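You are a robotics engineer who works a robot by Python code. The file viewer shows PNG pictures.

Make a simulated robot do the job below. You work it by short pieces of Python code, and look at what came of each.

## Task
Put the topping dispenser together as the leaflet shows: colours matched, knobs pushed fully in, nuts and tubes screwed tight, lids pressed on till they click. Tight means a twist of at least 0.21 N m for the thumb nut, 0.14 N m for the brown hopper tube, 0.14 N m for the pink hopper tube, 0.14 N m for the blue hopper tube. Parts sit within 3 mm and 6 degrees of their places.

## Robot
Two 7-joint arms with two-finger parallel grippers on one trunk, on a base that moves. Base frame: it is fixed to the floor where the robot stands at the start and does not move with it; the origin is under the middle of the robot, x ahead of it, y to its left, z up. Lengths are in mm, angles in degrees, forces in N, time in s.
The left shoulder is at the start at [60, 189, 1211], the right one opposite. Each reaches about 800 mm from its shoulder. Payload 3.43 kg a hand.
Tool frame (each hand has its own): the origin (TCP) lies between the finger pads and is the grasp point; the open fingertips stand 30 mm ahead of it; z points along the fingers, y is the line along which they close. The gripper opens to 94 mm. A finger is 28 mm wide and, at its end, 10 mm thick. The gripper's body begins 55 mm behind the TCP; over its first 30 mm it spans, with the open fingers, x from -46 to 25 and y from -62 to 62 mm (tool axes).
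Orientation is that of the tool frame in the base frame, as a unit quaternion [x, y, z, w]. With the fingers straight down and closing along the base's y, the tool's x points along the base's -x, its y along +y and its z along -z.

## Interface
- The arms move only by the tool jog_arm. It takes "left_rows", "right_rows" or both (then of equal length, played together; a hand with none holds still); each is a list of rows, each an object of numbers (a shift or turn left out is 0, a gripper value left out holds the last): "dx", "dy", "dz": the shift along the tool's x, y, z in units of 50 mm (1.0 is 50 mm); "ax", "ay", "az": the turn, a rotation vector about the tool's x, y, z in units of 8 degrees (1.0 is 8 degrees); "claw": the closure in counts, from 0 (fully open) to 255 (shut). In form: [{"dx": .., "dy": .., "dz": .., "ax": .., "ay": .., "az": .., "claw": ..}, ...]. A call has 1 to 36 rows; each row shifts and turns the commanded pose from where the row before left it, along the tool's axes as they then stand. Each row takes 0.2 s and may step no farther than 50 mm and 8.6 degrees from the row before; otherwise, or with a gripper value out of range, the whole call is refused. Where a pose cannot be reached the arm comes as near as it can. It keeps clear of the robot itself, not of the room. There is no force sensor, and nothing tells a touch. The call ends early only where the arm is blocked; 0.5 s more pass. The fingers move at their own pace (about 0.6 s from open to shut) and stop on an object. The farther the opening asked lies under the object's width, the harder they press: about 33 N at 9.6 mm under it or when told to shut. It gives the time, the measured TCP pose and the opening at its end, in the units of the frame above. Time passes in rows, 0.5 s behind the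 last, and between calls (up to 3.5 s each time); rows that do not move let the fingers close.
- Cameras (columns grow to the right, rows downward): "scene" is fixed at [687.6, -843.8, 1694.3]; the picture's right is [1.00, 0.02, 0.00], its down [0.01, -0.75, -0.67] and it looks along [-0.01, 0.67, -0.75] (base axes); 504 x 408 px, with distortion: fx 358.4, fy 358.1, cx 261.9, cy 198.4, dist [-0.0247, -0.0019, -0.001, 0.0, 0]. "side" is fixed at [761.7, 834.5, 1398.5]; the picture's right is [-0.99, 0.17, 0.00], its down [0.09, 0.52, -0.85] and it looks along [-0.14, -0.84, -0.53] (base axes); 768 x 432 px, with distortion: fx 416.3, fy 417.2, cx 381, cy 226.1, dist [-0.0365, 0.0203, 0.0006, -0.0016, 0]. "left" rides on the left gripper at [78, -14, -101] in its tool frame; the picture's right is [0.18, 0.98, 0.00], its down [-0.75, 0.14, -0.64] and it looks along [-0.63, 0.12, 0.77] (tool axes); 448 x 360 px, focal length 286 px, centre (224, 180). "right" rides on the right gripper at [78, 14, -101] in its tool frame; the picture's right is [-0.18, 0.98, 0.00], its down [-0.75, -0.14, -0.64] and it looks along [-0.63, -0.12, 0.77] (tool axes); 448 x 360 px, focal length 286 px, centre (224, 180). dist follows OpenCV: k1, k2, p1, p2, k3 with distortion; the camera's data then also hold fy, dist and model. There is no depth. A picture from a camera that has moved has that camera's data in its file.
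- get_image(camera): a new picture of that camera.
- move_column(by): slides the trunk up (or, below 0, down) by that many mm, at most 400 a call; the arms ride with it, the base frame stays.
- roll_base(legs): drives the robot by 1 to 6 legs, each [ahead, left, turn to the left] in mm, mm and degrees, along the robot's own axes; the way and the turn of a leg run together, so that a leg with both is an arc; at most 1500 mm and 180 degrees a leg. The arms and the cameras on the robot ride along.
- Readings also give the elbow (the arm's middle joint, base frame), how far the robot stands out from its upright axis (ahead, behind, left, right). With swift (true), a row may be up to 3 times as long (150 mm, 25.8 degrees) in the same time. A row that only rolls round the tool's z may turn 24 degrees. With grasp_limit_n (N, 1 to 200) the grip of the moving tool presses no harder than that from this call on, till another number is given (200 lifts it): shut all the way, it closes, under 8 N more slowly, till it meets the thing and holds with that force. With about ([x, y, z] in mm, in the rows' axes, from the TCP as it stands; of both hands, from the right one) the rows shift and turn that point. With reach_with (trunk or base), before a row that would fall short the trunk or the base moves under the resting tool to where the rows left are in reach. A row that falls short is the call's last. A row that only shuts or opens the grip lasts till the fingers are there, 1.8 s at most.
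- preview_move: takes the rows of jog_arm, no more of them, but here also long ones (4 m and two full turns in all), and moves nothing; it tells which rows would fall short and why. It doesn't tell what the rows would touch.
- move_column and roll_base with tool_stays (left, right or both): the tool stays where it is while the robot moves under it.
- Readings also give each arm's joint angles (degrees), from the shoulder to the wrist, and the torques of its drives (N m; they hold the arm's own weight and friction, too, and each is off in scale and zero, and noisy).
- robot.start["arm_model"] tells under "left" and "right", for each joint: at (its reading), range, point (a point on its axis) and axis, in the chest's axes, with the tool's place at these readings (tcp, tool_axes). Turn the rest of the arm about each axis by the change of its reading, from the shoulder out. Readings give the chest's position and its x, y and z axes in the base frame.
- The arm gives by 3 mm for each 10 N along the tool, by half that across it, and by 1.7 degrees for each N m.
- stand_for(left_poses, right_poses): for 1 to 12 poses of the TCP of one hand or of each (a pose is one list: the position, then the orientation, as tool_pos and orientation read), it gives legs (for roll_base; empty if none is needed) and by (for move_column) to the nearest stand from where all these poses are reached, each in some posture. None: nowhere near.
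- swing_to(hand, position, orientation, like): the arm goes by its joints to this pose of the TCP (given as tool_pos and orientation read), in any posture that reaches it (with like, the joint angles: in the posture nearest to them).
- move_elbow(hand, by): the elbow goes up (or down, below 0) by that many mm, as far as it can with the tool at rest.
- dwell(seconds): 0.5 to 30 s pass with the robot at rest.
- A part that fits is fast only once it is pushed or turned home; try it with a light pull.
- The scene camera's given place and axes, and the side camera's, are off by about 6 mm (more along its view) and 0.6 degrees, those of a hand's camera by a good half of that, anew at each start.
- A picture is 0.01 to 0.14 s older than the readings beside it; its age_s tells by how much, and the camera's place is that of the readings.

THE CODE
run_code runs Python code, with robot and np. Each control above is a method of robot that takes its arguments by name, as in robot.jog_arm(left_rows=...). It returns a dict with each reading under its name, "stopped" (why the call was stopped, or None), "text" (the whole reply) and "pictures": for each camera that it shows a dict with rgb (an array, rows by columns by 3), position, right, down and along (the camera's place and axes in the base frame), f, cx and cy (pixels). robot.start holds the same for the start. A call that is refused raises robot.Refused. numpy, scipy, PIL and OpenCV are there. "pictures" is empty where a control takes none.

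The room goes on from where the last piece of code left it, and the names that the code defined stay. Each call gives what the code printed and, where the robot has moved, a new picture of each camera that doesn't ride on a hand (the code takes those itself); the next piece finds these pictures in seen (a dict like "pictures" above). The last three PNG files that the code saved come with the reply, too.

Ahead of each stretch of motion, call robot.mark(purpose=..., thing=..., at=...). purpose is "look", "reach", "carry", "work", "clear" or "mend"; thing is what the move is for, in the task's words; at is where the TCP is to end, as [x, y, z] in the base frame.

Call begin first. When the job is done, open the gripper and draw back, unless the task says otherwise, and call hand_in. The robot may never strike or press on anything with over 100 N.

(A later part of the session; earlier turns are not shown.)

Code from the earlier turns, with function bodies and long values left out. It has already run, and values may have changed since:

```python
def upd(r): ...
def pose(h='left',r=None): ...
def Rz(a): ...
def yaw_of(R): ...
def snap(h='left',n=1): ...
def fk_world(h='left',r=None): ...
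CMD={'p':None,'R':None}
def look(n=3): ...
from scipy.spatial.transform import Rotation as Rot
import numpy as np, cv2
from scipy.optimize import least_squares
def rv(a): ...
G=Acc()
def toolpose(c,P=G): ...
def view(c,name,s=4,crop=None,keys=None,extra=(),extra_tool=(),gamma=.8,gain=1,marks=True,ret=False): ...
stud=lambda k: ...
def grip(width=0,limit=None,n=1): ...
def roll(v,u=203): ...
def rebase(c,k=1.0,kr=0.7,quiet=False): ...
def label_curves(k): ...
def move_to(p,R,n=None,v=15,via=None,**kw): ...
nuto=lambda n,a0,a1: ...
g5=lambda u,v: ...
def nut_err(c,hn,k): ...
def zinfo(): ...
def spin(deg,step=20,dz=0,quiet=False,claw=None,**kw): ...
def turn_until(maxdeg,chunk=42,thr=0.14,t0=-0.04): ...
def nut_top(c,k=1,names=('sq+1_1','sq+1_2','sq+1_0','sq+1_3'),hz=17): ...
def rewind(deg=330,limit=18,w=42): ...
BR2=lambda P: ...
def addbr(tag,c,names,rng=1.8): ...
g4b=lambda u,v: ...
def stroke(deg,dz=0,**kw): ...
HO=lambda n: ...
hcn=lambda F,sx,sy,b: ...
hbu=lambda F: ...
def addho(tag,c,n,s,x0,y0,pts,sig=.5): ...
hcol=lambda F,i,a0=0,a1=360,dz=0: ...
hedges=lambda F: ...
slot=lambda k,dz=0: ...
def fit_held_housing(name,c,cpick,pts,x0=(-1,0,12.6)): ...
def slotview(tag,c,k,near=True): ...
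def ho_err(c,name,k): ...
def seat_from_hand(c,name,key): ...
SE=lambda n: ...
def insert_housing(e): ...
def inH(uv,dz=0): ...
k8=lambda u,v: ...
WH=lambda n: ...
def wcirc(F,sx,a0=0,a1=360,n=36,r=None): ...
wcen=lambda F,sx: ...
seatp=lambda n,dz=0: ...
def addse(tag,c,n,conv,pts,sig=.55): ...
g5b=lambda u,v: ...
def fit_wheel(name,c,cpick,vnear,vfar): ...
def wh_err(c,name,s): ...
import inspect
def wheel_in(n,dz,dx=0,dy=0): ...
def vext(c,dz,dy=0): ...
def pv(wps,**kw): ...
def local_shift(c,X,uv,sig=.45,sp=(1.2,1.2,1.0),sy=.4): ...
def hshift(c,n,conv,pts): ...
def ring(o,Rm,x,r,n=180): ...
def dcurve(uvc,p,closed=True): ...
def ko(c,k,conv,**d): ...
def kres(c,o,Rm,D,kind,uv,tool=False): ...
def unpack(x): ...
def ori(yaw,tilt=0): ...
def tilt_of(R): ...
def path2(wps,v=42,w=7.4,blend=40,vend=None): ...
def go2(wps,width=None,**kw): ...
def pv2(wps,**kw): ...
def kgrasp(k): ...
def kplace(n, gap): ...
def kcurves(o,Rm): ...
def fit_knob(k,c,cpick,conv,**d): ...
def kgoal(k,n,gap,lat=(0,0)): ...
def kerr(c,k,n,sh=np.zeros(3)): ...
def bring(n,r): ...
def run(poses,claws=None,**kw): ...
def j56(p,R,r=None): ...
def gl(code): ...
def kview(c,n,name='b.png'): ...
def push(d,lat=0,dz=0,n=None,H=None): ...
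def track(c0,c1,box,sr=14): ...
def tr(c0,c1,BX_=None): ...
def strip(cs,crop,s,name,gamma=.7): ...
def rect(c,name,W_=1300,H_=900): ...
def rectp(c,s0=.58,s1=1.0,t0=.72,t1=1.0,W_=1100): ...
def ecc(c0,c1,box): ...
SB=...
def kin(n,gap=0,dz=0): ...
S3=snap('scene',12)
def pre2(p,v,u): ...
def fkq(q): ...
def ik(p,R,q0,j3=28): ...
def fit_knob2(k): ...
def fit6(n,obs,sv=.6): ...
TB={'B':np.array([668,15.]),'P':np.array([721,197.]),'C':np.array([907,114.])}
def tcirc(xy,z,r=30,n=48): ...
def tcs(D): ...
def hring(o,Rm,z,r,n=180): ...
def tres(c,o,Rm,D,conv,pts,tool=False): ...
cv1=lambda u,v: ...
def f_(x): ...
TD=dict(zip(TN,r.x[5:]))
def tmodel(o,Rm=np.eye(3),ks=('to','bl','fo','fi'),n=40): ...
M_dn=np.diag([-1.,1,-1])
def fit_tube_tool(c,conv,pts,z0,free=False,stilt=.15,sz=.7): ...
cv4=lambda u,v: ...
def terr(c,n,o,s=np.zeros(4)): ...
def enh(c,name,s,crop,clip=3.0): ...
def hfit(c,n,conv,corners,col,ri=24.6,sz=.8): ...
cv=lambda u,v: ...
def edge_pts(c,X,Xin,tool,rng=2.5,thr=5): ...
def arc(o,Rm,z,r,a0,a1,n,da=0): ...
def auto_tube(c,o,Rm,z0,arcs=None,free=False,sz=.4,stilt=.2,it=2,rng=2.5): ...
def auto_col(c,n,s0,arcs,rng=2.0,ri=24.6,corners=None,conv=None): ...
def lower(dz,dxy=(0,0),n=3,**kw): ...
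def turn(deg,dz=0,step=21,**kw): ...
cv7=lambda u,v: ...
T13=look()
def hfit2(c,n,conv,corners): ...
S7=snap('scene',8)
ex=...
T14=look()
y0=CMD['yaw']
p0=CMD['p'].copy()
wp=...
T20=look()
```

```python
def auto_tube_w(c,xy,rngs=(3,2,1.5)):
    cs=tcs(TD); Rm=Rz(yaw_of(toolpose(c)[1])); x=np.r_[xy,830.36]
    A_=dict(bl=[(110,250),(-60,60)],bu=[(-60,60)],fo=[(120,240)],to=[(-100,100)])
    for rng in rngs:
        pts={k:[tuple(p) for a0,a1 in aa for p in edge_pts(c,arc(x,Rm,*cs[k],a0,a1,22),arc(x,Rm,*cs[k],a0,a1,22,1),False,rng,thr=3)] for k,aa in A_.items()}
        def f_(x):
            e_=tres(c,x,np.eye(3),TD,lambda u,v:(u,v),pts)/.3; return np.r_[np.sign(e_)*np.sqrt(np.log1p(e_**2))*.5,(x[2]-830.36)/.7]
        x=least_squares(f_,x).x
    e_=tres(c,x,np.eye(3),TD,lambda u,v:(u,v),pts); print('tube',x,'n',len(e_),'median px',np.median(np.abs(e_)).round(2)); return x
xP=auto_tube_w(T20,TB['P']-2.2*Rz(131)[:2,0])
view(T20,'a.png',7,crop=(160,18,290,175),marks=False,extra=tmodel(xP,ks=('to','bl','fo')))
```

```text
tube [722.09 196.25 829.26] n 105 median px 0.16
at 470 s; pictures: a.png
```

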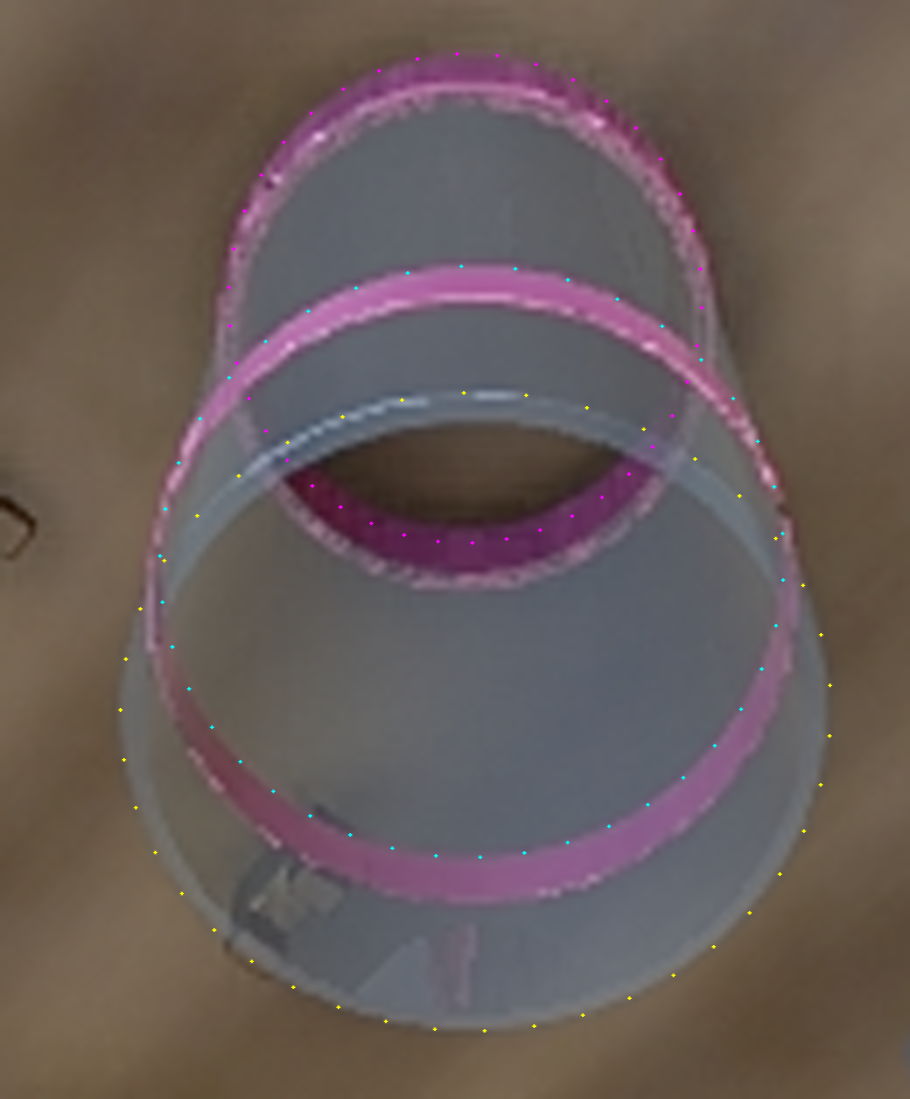

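```python
rebase(T20,.9,.8)
go2([(np.r_[xP[:2],xP[2]+99.6],131,0)],v=20,vend=6)
T21=look(); tp,tR=toolpose(T21); x_=auto_tube_w(T21,xP[:2]); o_=tR.T@(x_-tp); print('foot in tool',o_,'band level',tR.T@(x_+[0,0,90]-tp),'lean',tR[:2,2]*1000)
view(T21,'a.png',5,crop=(140,30,300,240),marks=False,extra=tmodel(x_,ks=('to','bl','fo')))
```

```text
rebase [1.36 1.14 0.36] [-0.19  0.19 -0.16]
t 471.4 cmd [722.09 196.25 928.86] 131.00 | read-cmd [-0.89 -1.35  1.24] fk-cmd [-0.74 -0.97  0.6 ] rot [ 0.06 -0.15 -0.18] [ 0.03 -0.1  -0.21] w 81.7
    q [126.6, 72.3, 16.9, 46.3, 0.0, 44.3, 85.2] tau [0.19, -19.55, -10.46, -3.98, 0.05, -0.08, -0.06] chest [158.5, -150.9, 1288.1]
view 171 cam in cmd frame [  77.96  -15.98 -100.84]
tube [722.46 196.84 830.06] n 102 median px 0.22
foot in tool [-0.49 -0.28 99.2 ] band level [-0.43 -0.44  9.2 ] lean [1.83 0.67]
at 471 s; pictures: scene, side, a.png
```

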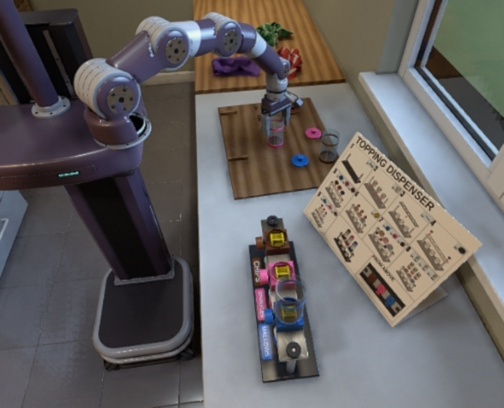

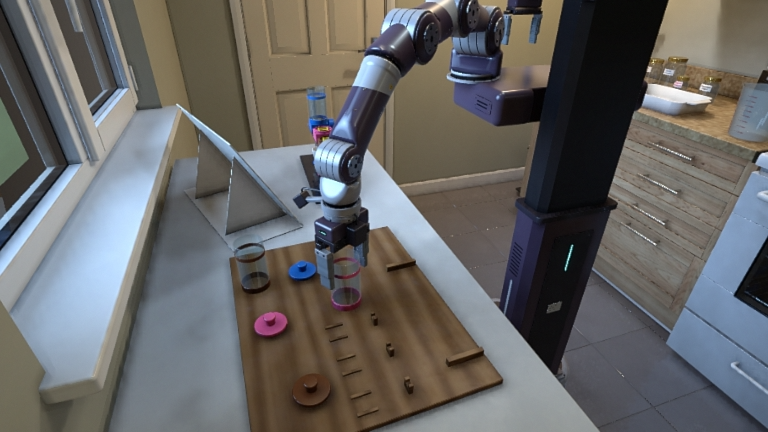

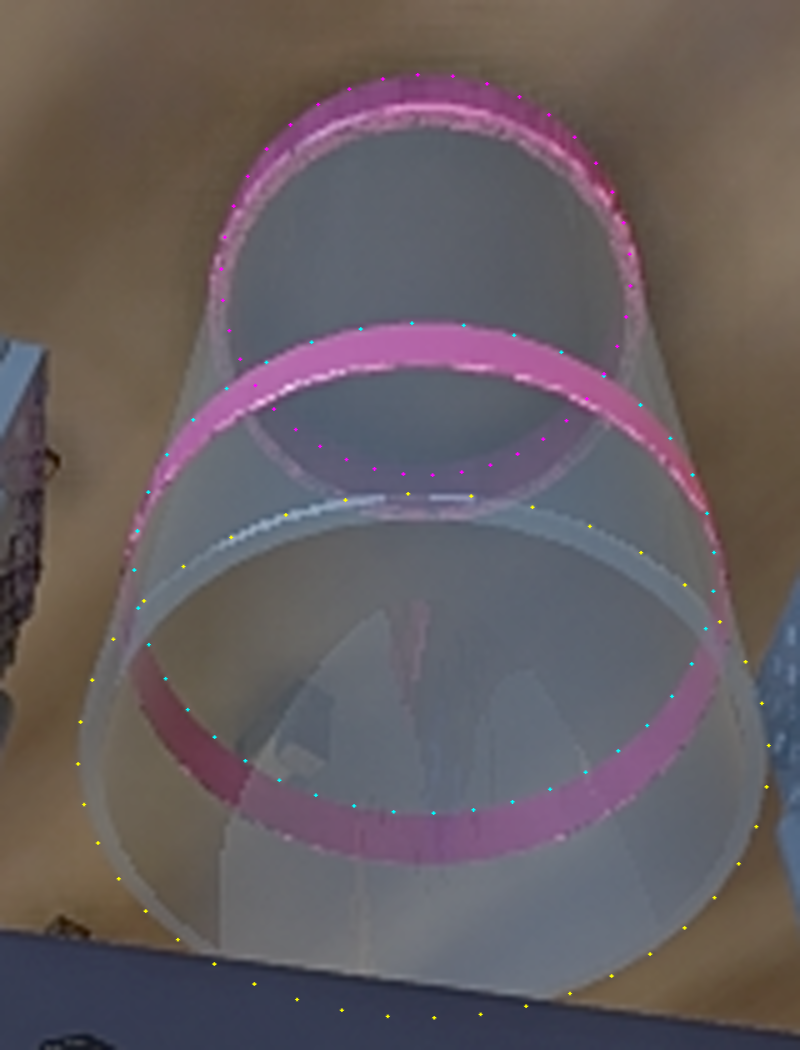

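```python
grip(0,18)
sP_=np.r_[G['sP'][:2],0]+Rz(7)@np.array([1.0,0,0])
robot.mark(purpose='carry',thing='pink hopper tube onto the pink housing',at=[float(sP_[0]),float(sP_[1]),1082.])
p0=CMD['p'].copy()
wp=[([p0[0],p0[1]-3,1000],131,0),([730,20,1105],131,0),([715,-300,1108],131,0),([sP_[0],sP_[1],1106],131,0),([sP_[0],sP_[1],1092],131,0)]
print(pv2(wp,blend=70))
go2(wp,blend=70,vend=7)
T22=look(); oT,RT,_=auto_tube(T22,np.array([-.4,0,99.4]),M_dn,99.4); terr(T22,'sP',oT)
view(T22,'b.png',7,crop=(150,10,300,160),marks=False,gamma=.9)
```

```text
t 472.8 cmd [722.09 196.25 928.86] 131.00 | read-cmd [-0.59 -0.85  1.34] fk-cmd [-0.91 -0.15  0.57] rot [-0.1  -0.21  0.23] [-0.16 -0.01  0.16] w 58.4
    q [126.7, 72.7, 16.6, 45.9, 0.1, 44.8, 85.4] tau [-0.1, -18.44, -10.45, -4.08, 0.05, -0.06, -0.03] chest [158.5, -150.9, 1288.2]
(20, 'every row is in reach')
t 477.5 cmd [ 725.89 -435.54 1092.  ] 131.00 | read-cmd [ 0.41 -3.66 -0.8 ] fk-cmd [-1.34 -2.47  0.01] rot [ 0.01 -0.26  0.23] [ 0.04 -0.24  0.16] w 57.9
    q [46.4, 33.2, 26.3, 77.6, -0.3, 42.7, 166.0] tau [0.14, -14.83, -10.4, -4.27, 0.06, -0.09, -0.07] chest [157.3, -153.5, 1288.0]
view 172 cam in cmd frame [ 79.41 -14.59 -99.9 ]
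foot [-0.25  0.19 99.19] tilt [-0.15  0.02] n 127 median px 0.3 
foot - housing top centre [ 1.7  -2.03 14.35] tool axis lean [4.13 0.24]
at 477 s; pictures: scene, side, b.png
```

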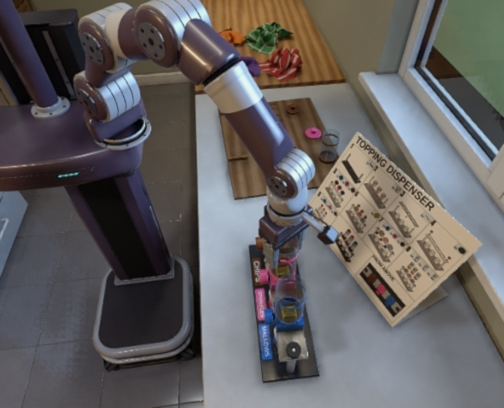

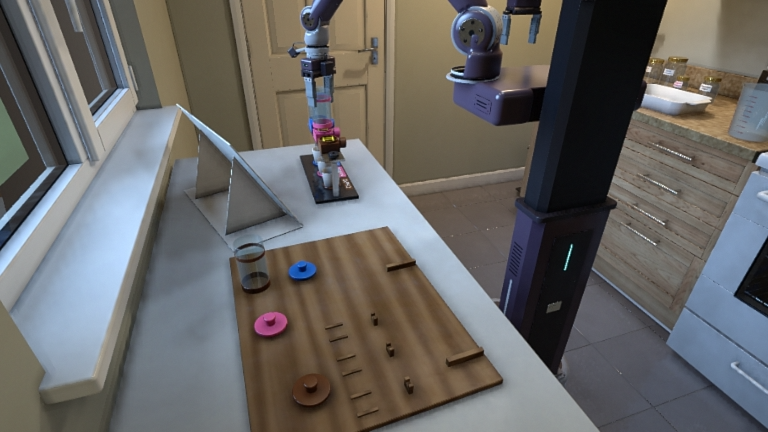

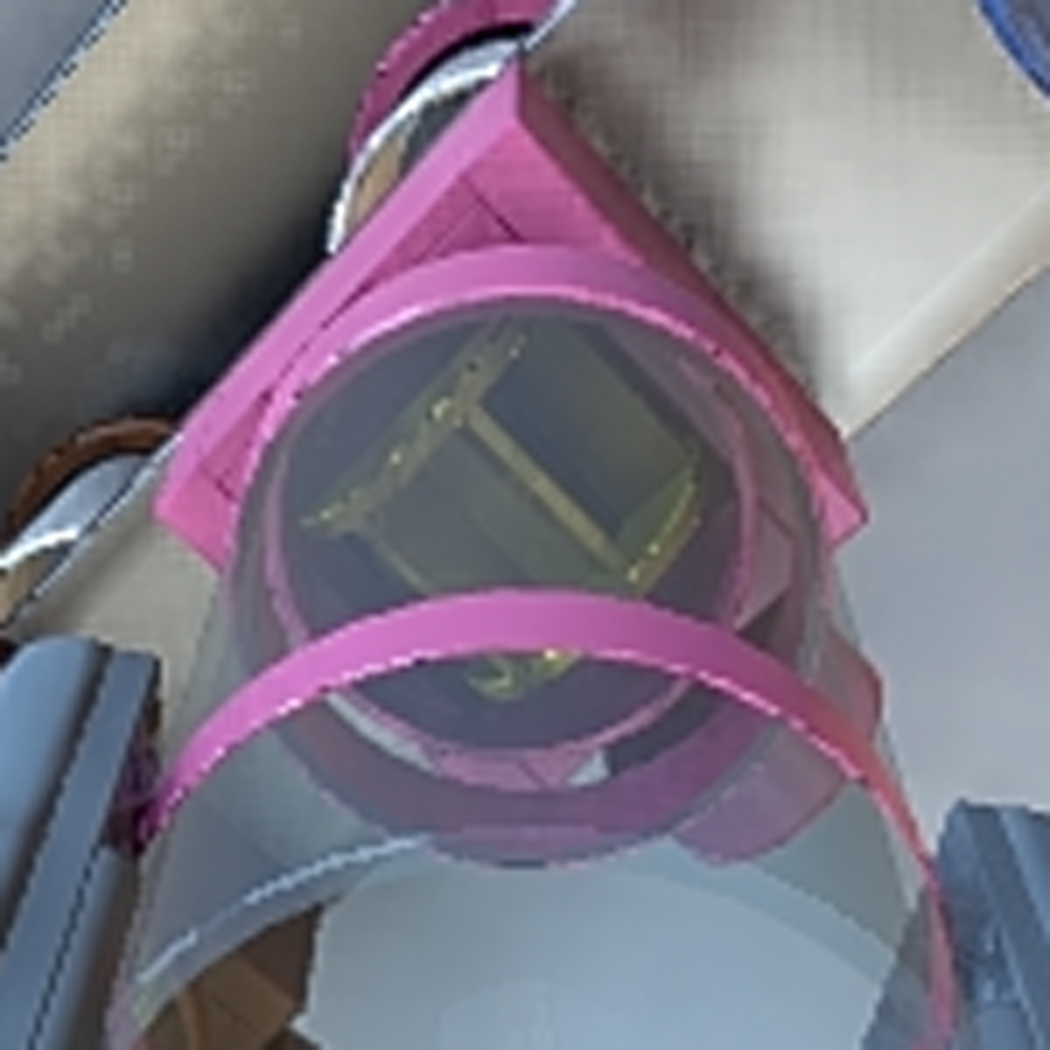

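```python
cP={(1,-1,0):(518,116),(-1,-1,0):(868,516),(1,1,0):(152,516)}
s=hfit(T22,'sP',cv7,cP,[(283,520),(290,590),(745,500),(738,570),(520,750),(430,737),(610,733)])
e=terr(T22,'sP',oT,s); hfit2(T22,'sP',cv7,cP)
def level(c,k=.8):
    """rotation that takes the measured lean out of the commanded pose"""
    z=toolpose(c)[1][:,2]; return rv(k*np.degrees(np.cross(z,[0,0,-1.])))
Lv=level(T22); R2=Lv@CMD['R']; dfoot=R2@oT-CMD['R']@oT
move_to(CMD['p']-np.array([.9*e[0],.9*e[1],e[2]-9.8])-dfoot,R2,n=4)
T23=look(); oT,RT,_=auto_tube(T23,oT,RT,99.3); terr(T23,'sP',oT,s)
view(T23,'b.png',7,crop=(150,10,300,160),marks=False,gamma=.9)
```

```text
housing shift [ 1.47  0.57  0.22 -0.08 24.71] rms 0.6760828256783601
foot - housing top centre [ 0.23 -2.6  14.13] tool axis lean [4.13 0.24]
sP shift [ 1.49  0.71  0.23 -0.14] in bridge axes [1.27 0.38] yaw against bridge 0.02
t 479.3 cmd [ 726.01 -433.18 1087.67] 131.00 | read-cmd [-0.51 -1.62 -0.97] fk-cmd [-1.59 -0.02 -0.59] rot [ 0.02 -0.45  0.23] [ 0.05 -0.42  0.17] w 57.9
    q [46.9, 33.1, 26.9, 78.1, -0.3, 41.7, 165.5] tau [-0.06, -15.65, -10.34, -3.96, 0.0, -0.03, 0.0] chest [157.3, -153.6, 1287.9]
view 173 cam in cmd frame [ 78.18 -15.34 -99.93]
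foot [-0.3   0.11 99.13] tilt [-0.07 -0.05] n 108 median px 0.3 
foot - housing top centre [-0.11  1.72  9.62] tool axis lean [3.32 0.15]
at 479 s; pictures: scene, side, b.png
```

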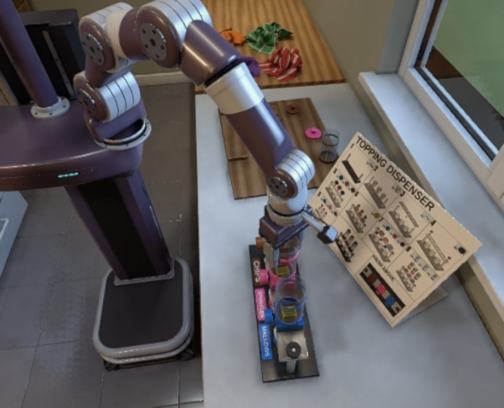

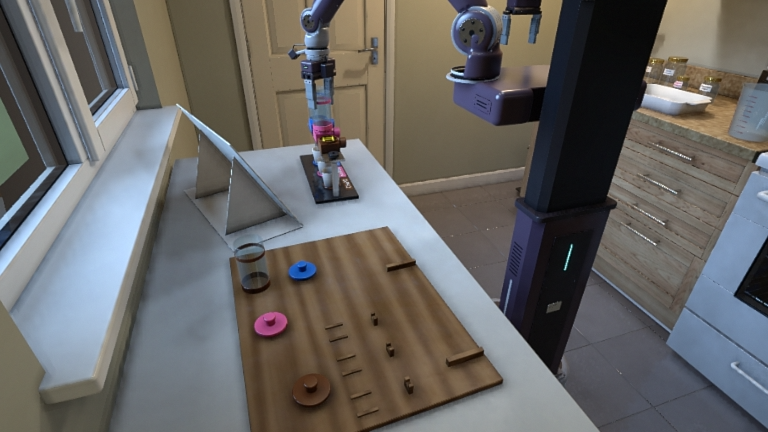

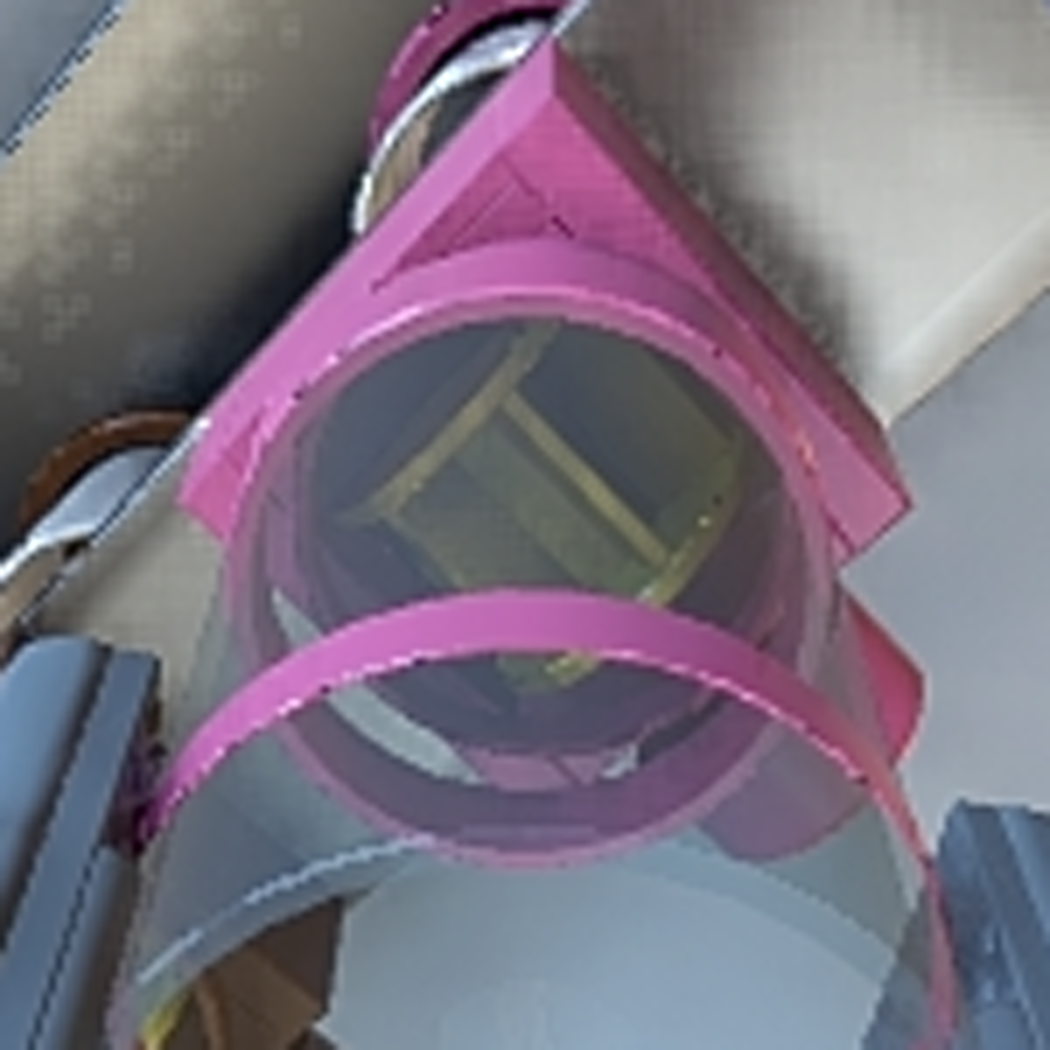

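```python
s=hfit(T23,'sP',cv7,{(1,-1,0):(553,93),(-1,-1,0):(912,508),(1,1,0):(176,503)},[]); e=terr(T23,'sP',oT,s)
move_to(CMD['p']-np.array([.8*e[0],.8*e[1],e[2]-9.3]),CMD['R'],n=3)
T24=look(); terr(T24,'sP',oT,s)
view(T24,'b.png',7,crop=(150,10,300,160),marks=False,gamma=.9)
```

```text
housing shift [ 1.24  0.34  0.35 -0.25 24.6 ] rms 0.39176833986356346
foot - housing top centre [0.12 1.95 9.48] tool axis lean [3.32 0.15]
t 480.4 cmd [ 725.91 -434.74 1087.49] 131.00 | read-cmd [ 0.19 -1.26 -1.89] fk-cmd [-1.51 -0.5  -1.08] rot [ 0.07 -0.34  0.23] [ 0.06 -0.42  0.27] w 57.9
    q [46.7, 33.4, 26.8, 77.8, -0.3, 41.8, 165.8] tau [0.36, -15.58, -10.69, -4.26, 0.1, -0.02, -0.08] chest [157.2, -153.7, 1287.9]
view 174 cam in cmd frame [ 77.78 -14.21 -99.61]
foot - housing top centre [-0.15  0.35  8.73] tool axis lean [3.22 0.86]
at 480 s; pictures: scene, side, b.png
```

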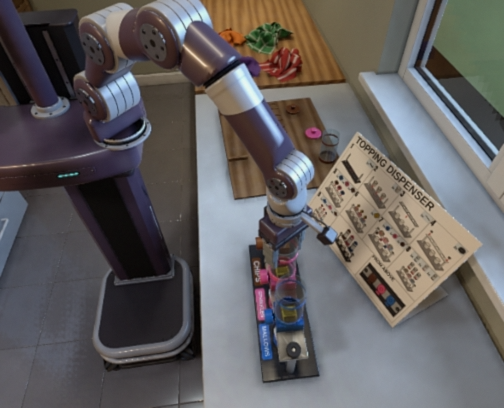

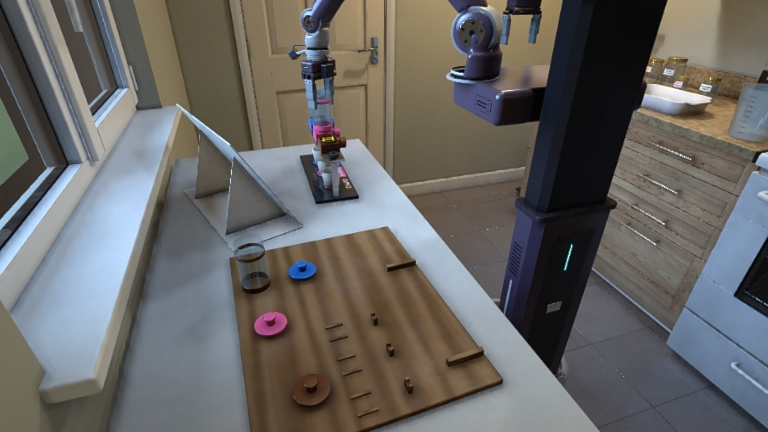

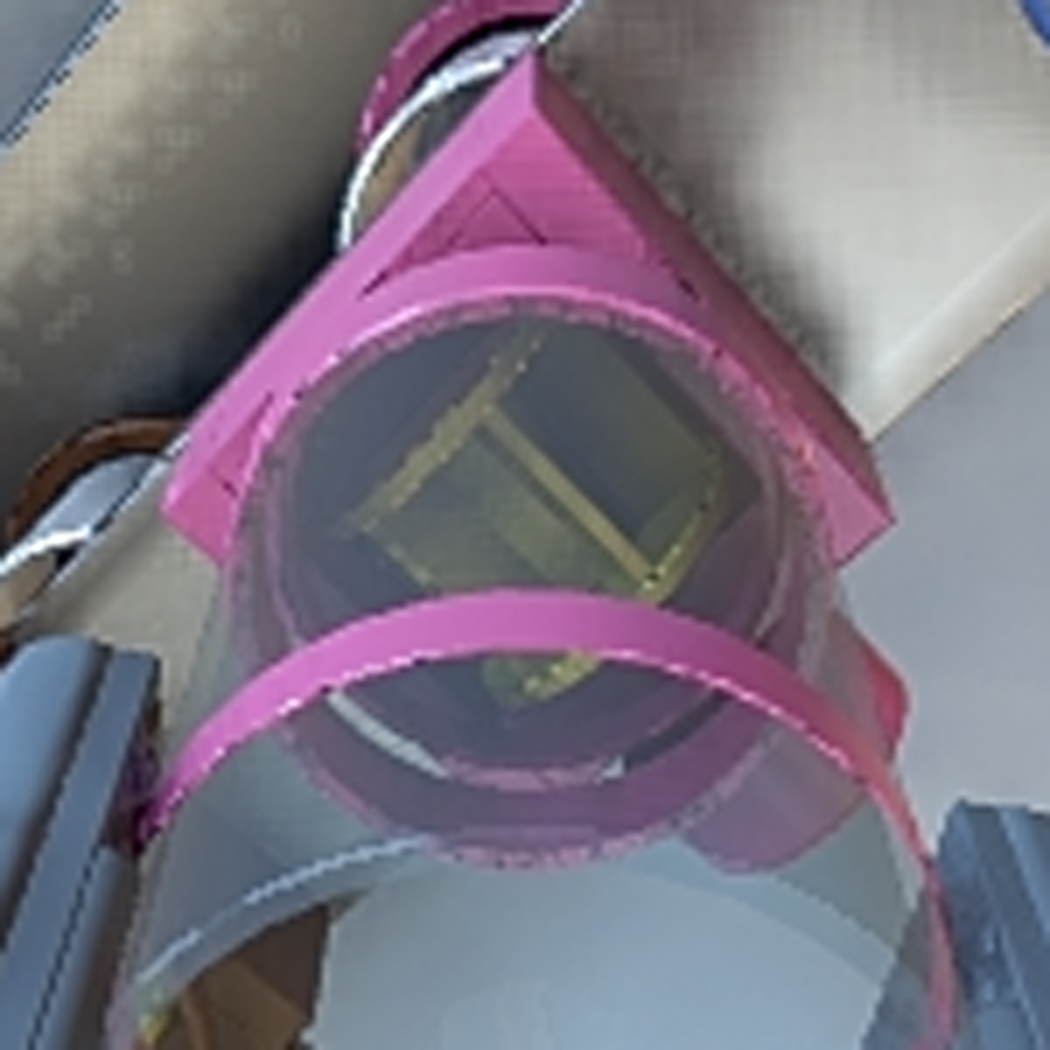

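```python
s=hfit(T24,'sP',cv7,{(1,-1,0):(533,107),(-1,-1,0):(895,520),(1,1,0):(160,514)},[]); e=terr(T24,'sP',oT,s)
assert np.hypot(*e[:2])<.8
r=lower(e[2]-4.6,(-.5*e[0],-.5*e[1])); T25=look(); terr(T25,'sP',oT,s)
robot.mark(purpose='work',thing='screw the pink hopper tube tight',at=[float(CMD['p'][0]),float(CMD['p'][1]),1077.5])
t7=turn(90,.7); T26=look(); terr(T26,'sP',oT,s)
view(T25,'a.png',7,crop=(150,10,300,160),marks=False,gamma=.9); view(T26,'b.png',7,crop=(150,10,300,160),marks=False,gamma=.9)
```

```text
housing shift [ 1.29  0.81  0.28 -0.22 24.6 ] rms 0.36587169285063587
foot - housing top centre [-0.19 -0.12  8.8 ] tool axis lean [3.22 0.86]
t 481.3 cmd z 1083.3 dev [-0.7  -0.85 -0.42] tau [0.57, -14.73, -10.29, -4.06, 0.06, -0.05, -0.07] w 57.9
view 175 cam in cmd frame [  77.59  -14.66 -100.01]
foot - housing top centre [-0.43 -0.02  5.31] tool axis lean [ 1.23 -0.14]
t 482.8 yaw 41.0 lag 0.10 z 1082.2 dev [-1.21 -1.14 -0.39] j7 75.3 tau [0.41, -14.58, -10.11, -3.96, -0.06, -0.02, -0.02] w 57.9
view 176 cam in cmd frame [ 77.29 -14.48 -99.54]
foot - housing top centre [-0.   -0.51  4.77] tool axis lean [ 1.19 -1.28]
at 483 s; pictures: scene, side, a.png, b.png
```

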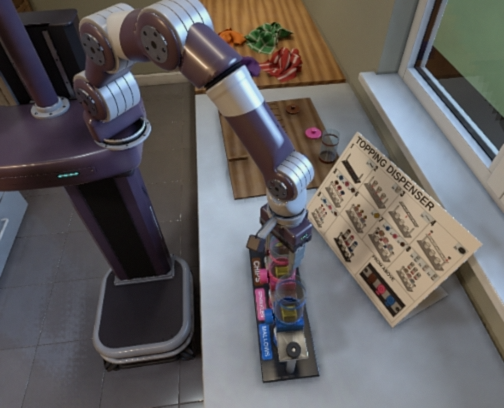

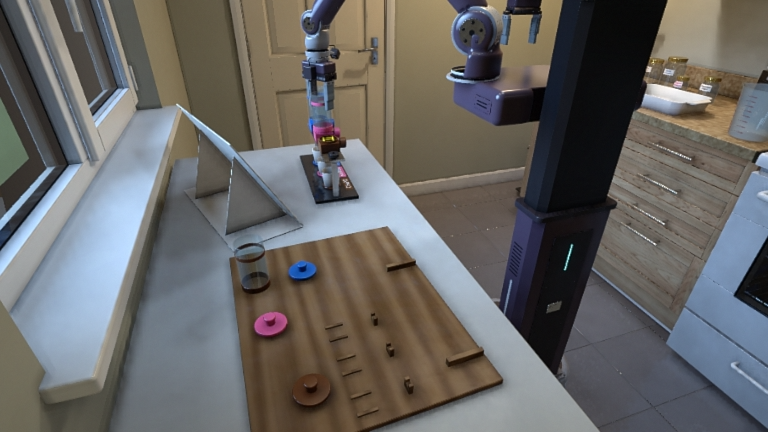

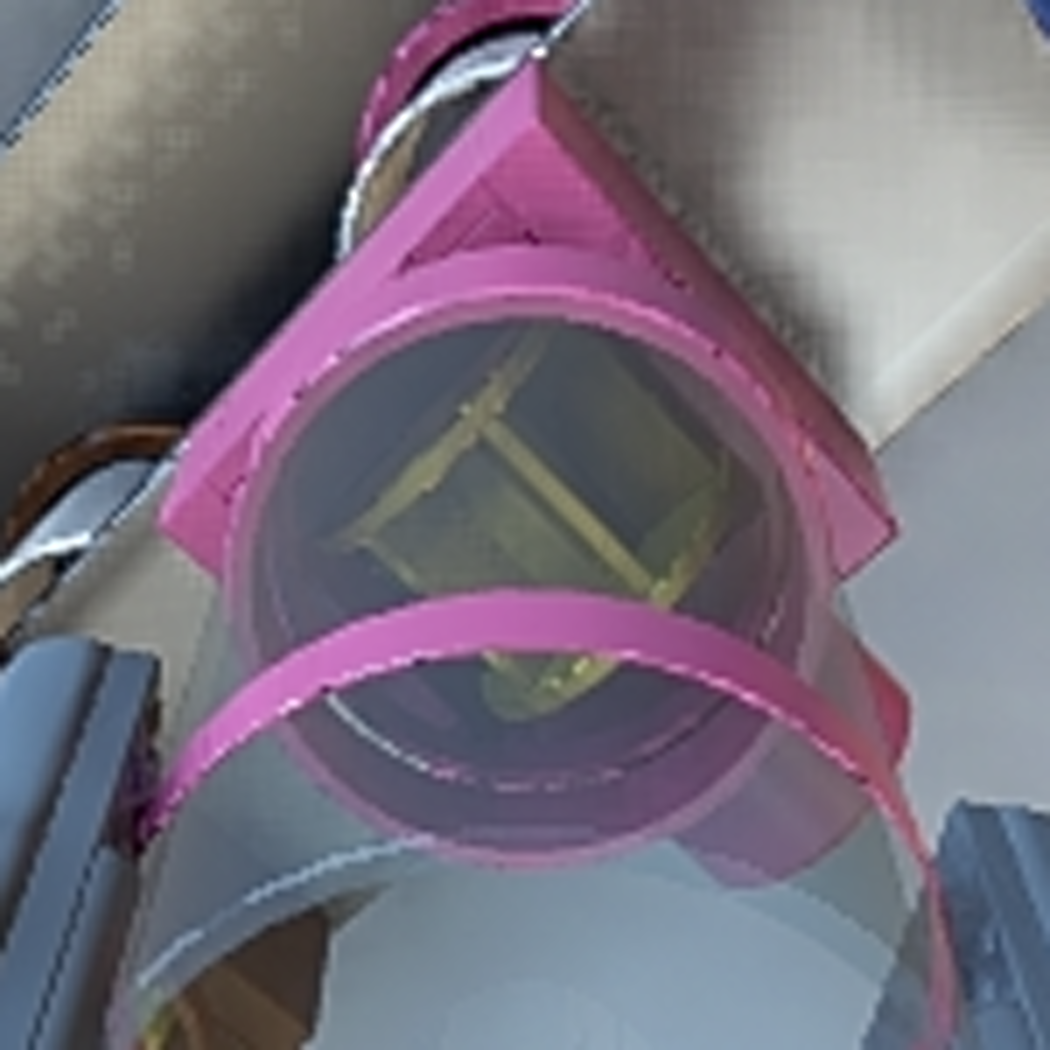

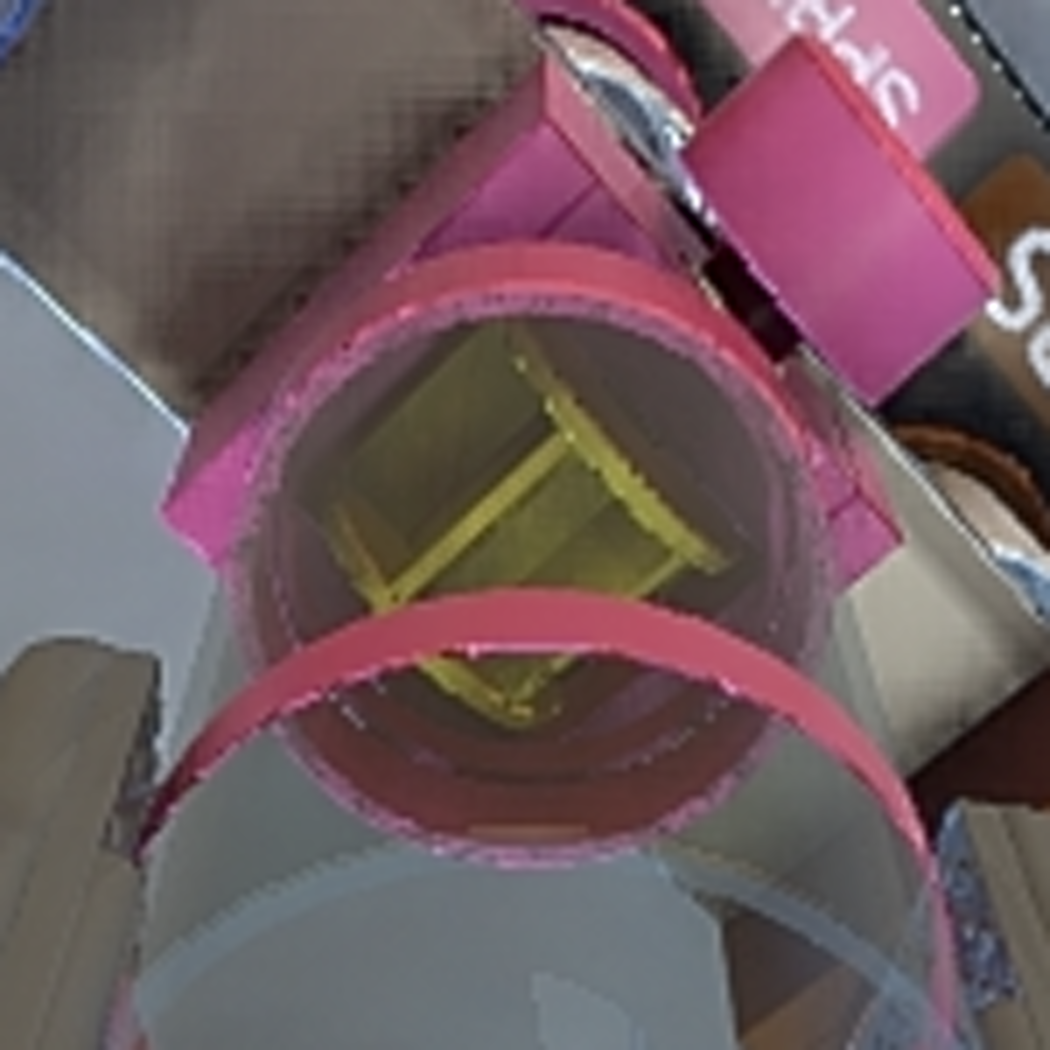

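```python
def turn2(segs,step=22,**kw):
    rows=[]
    for deg,dz in segs:
        rows.append(dict(az=1.0,dz=dz/50)); n=int(np.ceil((deg-8)/step-1e-9)); rows+=[dict(az=(deg-8)/n/8) for i in range(n)]
    deg=sum(a for a,b in segs); dz=sum(b for a,b in segs)
    r=upd(robot.jog_arm(left_rows=rows,**kw))
    CMD['R']=CMD['R']@rv([0,0,deg]); CMD['yaw']-=deg; CMD['p']=CMD['p']+CMD['R'][:,2]*dz
    p,R=pose(); p2,R2=fk_world(); lag=(Rot.from_matrix(R@CMD['R'].T).as_rotvec(degrees=True)[2]+Rot.from_matrix(R2@CMD['R'].T).as_rotvec(degrees=True)[2])/2
    print('t',r['time'],'yaw %.1f'%CMD['yaw'],'lag %.2f'%lag,'z %.1f'%((p[2]+p2[2])/2),'dev',(p+p2)/2-CMD['p'],'j7',r['left_joint angles'][6],'tau',r['left_joint torques'],'w',r['left_gripper_width'])
    if r.get('stopped') or 'out of reach' in r['text']: raise RuntimeError(r['text'])
    return r['left_joint torques'][6]
t7=turn2([(121,1.0),(121,1.0)]); c=look(); e=terr(c,'sP',oT,s)
assert t7>-.16 and 1.2<e[2]<4.2
rewind(330,18,71)
t7=turn2([(160,1.3)])
for i in range(5):
    if t7<-.2: break
    t7=turn(32,.25,step=24)
T27=look(); terr(T27,'sP',oT,s)
view(T27,'b.png',7,crop=(150,10,300,160),marks=False,gamma=.9)
```

```text
t 486.1 yaw -201.0 lag 0.05 z 1079.4 dev [-0.41 -1.71 -1.14] j7 -166.6 tau [0.24, -16.77, -10.87, -4.36, -0.31, -0.34, -0.02] w 57.9
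view 177 cam in cmd frame [ 77.92 -13.48 -98.76]
foot - housing top centre [-0.93 -0.78  1.94] tool axis lean [-3.38  1.67]
t 491.1 cmd [ 726.   -434.68 1080.59] 129.00 | read-cmd [ 1.3  -0.92 -3.69] fk-cmd [-1.18 -0.03 -1.1 ] rot [ 0.26  0.07 -0.08] [ 0.34  0.11 -0.06] w 57.8
    q [46.8, 34.6, 26.8, 77.1, -0.2, 41.9, 163.3] tau [0.18, -15.72, -10.92, -4.37, 0.06, -0.05, -0.05] chest [157.3, -153.6, 1287.9]
t 493.2 yaw -31.0 lag 0.06 z 1077.4 dev [-0.53 -2.99 -1.93] j7 3.4 tau [0.05, -15.52, -10.55, -3.91, -0.22, 0.26, -0.03] w 57.7
t 494.0 yaw -63.0 lag 0.18 z 1076.7 dev [-0.78 -2.1  -2.29] j7 -29.0 tau [1.2, -16.17, -11.17, -4.78, -0.44, -0.29, -0.07] w 57.7
t 495.0 yaw -95.0 lag 1.32 z 1077.5 dev [ 0.08 -0.33 -1.28] j7 -59.1 tau [-1.44, -17.01, -11.24, -4.54, -0.62, -0.27, -0.74] w 58.6
view 178 cam in cmd frame [ 76.35 -14.93 -99.8 ]
foot - housing top centre [ 0.04 -0.19  0.15] tool axis lean [-1.57  5.38]
at 495 s; pictures: scene, side, b.png
```

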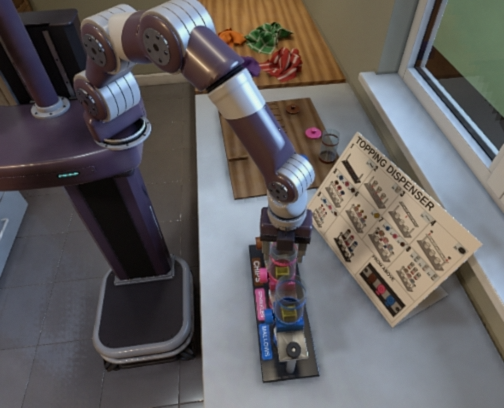

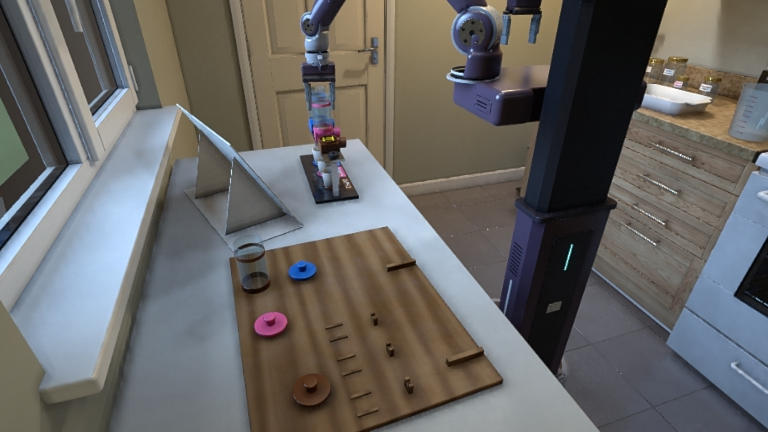

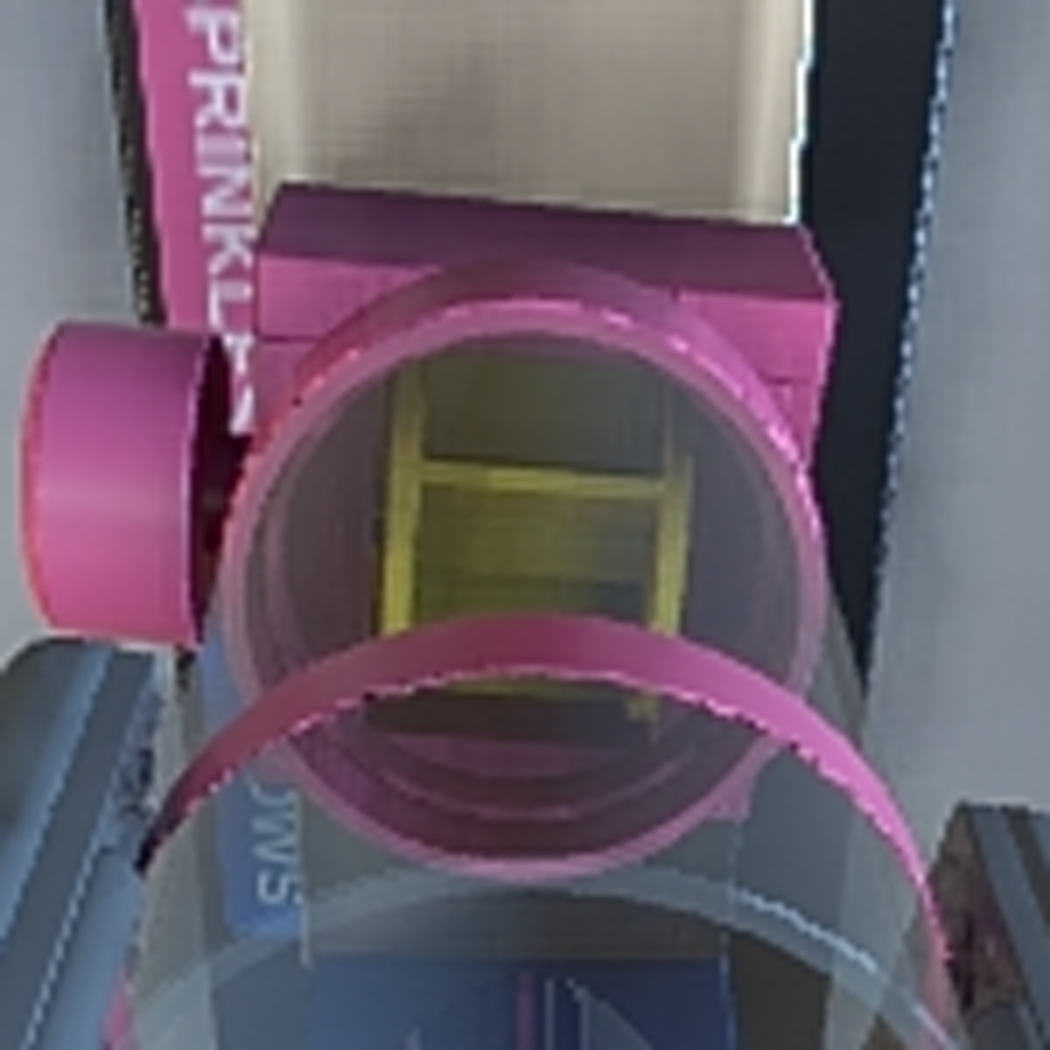

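```python
x=hfit2(T27,'sP',cv7,{(-1,1,0):(260,254),(1,1,0):(837,301),(-1,1,1):(282,183),(1,1,1):(806,226),(1,-1,0):(748,820)})
S8=snap('scene',8); print({k:ecc(S7,S8,SB[k]) for k in('nut','plate','leaf')})
dy=G['sP'][2]+x[3]-G['br2'][2]
assert -6<dy<-1
spin(dy-1.2); T28=look()
view(T28,'b.png',7,crop=(150,10,300,160),marks=False,gamma=.9)
```

```text
sP shift [ 1.06 -0.68  0.45 -4.12] in bridge axes [ 0.68 -0.95] yaw against bridge -3.96
{'nut': (-0.42, -0.31, 0.924), 'plate': (0.08, 0.36, 0.93), 'leaf': (0.09, 0.23, 0.94)}
t 495.8 yaw -89.8 lag 0.17 z 1077.4 d [ 1.3  -0.26 -1.35] j7 -55.3 tau [-0.27, -15.89, -10.85, -4.22, -0.01, -0.08, -0.06] w 58.6
view 180 cam in cmd frame [ 78.2  -12.61 -99.88]
at 496 s; pictures: scene, side, b.png
```

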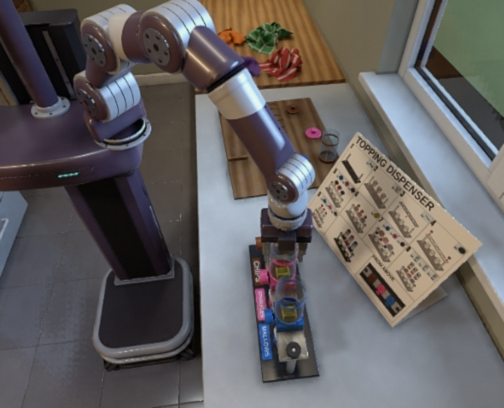

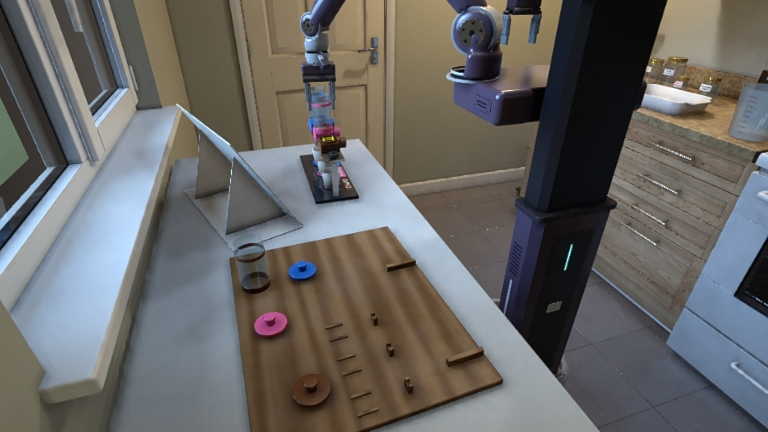

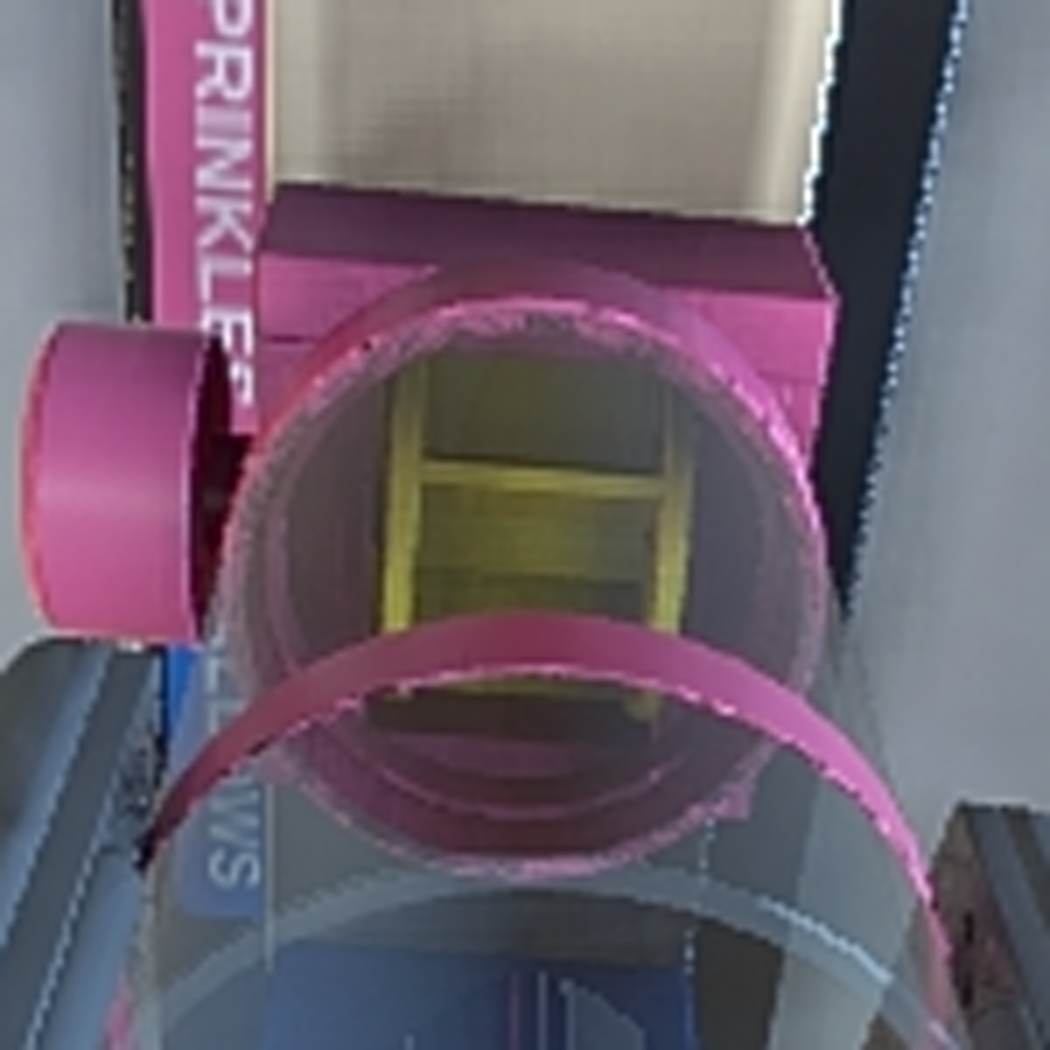

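```python
robot.mark(purpose='clear',thing='pink hopper tube',at=[726.,-370.,1095.])
grip(82)
T29=look()
y0=CMD['yaw']; p0=CMD['p'].copy()
go2([(p0+[0,62,12],y0,0),(p0+[-30,130,12],y0+25,0)],blend=20,vend=20)
robot.mark(purpose='reach',thing='brown hopper tube',at=[907.,114.,930.])
roll(-45,205)
wp=[([775,10,1065],45,0),([860,100,1030],110,0),([908,114,1015],121,0),([908,114,985],121,0)]
print(pv2(wp,blend=40))
go2(wp,blend=40,vend=10)
T30=look()
view(T30,'a.png',3,marks=False,extra=tmodel(np.r_[TB['C'],830.36],ks=('to','bl','fo')))
```

```text
t 496.3 cmd [ 725.99 -434.68 1078.79] -89.84 | read-cmd [ 0.51 -1.22 -1.99] fk-cmd [-0.39  0.   -0.54] rot [0.25 0.05 0.25] [0.39 0.07 0.11] w 81.4
    q [46.7, 34.8, 26.8, 77.2, -0.3, 41.6, -55.2] tau [0.12, -15.36, -10.14, -3.78, 0.09, -0.01, -0.06] chest [158.7, -153.2, 1288.5]
view 181 cam in cmd frame [  76.4   -14.52 -100.68]
t 498.2 cmd [ 695.99 -304.68 1090.79] -64.84 | read-cmd [-0.39 -1.82 -1.39] fk-cmd [-1.05 -0.21 -0.34] rot [-0.03 -0.25  0.01] [-0.09 -0.27  0.05] w 81.4
    q [61.1, 17.3, 34.8, 97.2, -0.1, 30.4, -44.8] tau [-0.49, -11.49, -9.37, -3.47, -0.03, 0.02, 0.0] chest [158.6, -152.8, 1288.4]
t 500.1 rolled [-133.8, 73.6, 0.1] base uv [201.61 -37.46] -80.9 cmd [ 747.69 -157.46 1090.79] -64.65 zread 1089.0 1090.5023025705716 w 81.4
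(28, 'every row is in reach')
t 507.1 cmd [908. 114. 985.] 121.00 | read-cmd [ 0.6 -1.4 -0.5] fk-cmd [ 0.4  -1.2   1.27] rot [ 0.41  0.03 -0.08] [ 0.35 -0.12  0.06] w 81.4
    q [97.1, 62.3, 18.7, 52.3, -0.5, 46.4, 105.1] tau [-0.31, -19.22, -10.46, -3.92, 0.05, -0.13, 0.0] chest [210.2, -7.5, 1287.8]
view 182 cam in cmd frame [  78.76  -15.56 -101.2 ]
at 507 s; pictures: scene, side, a.png
```

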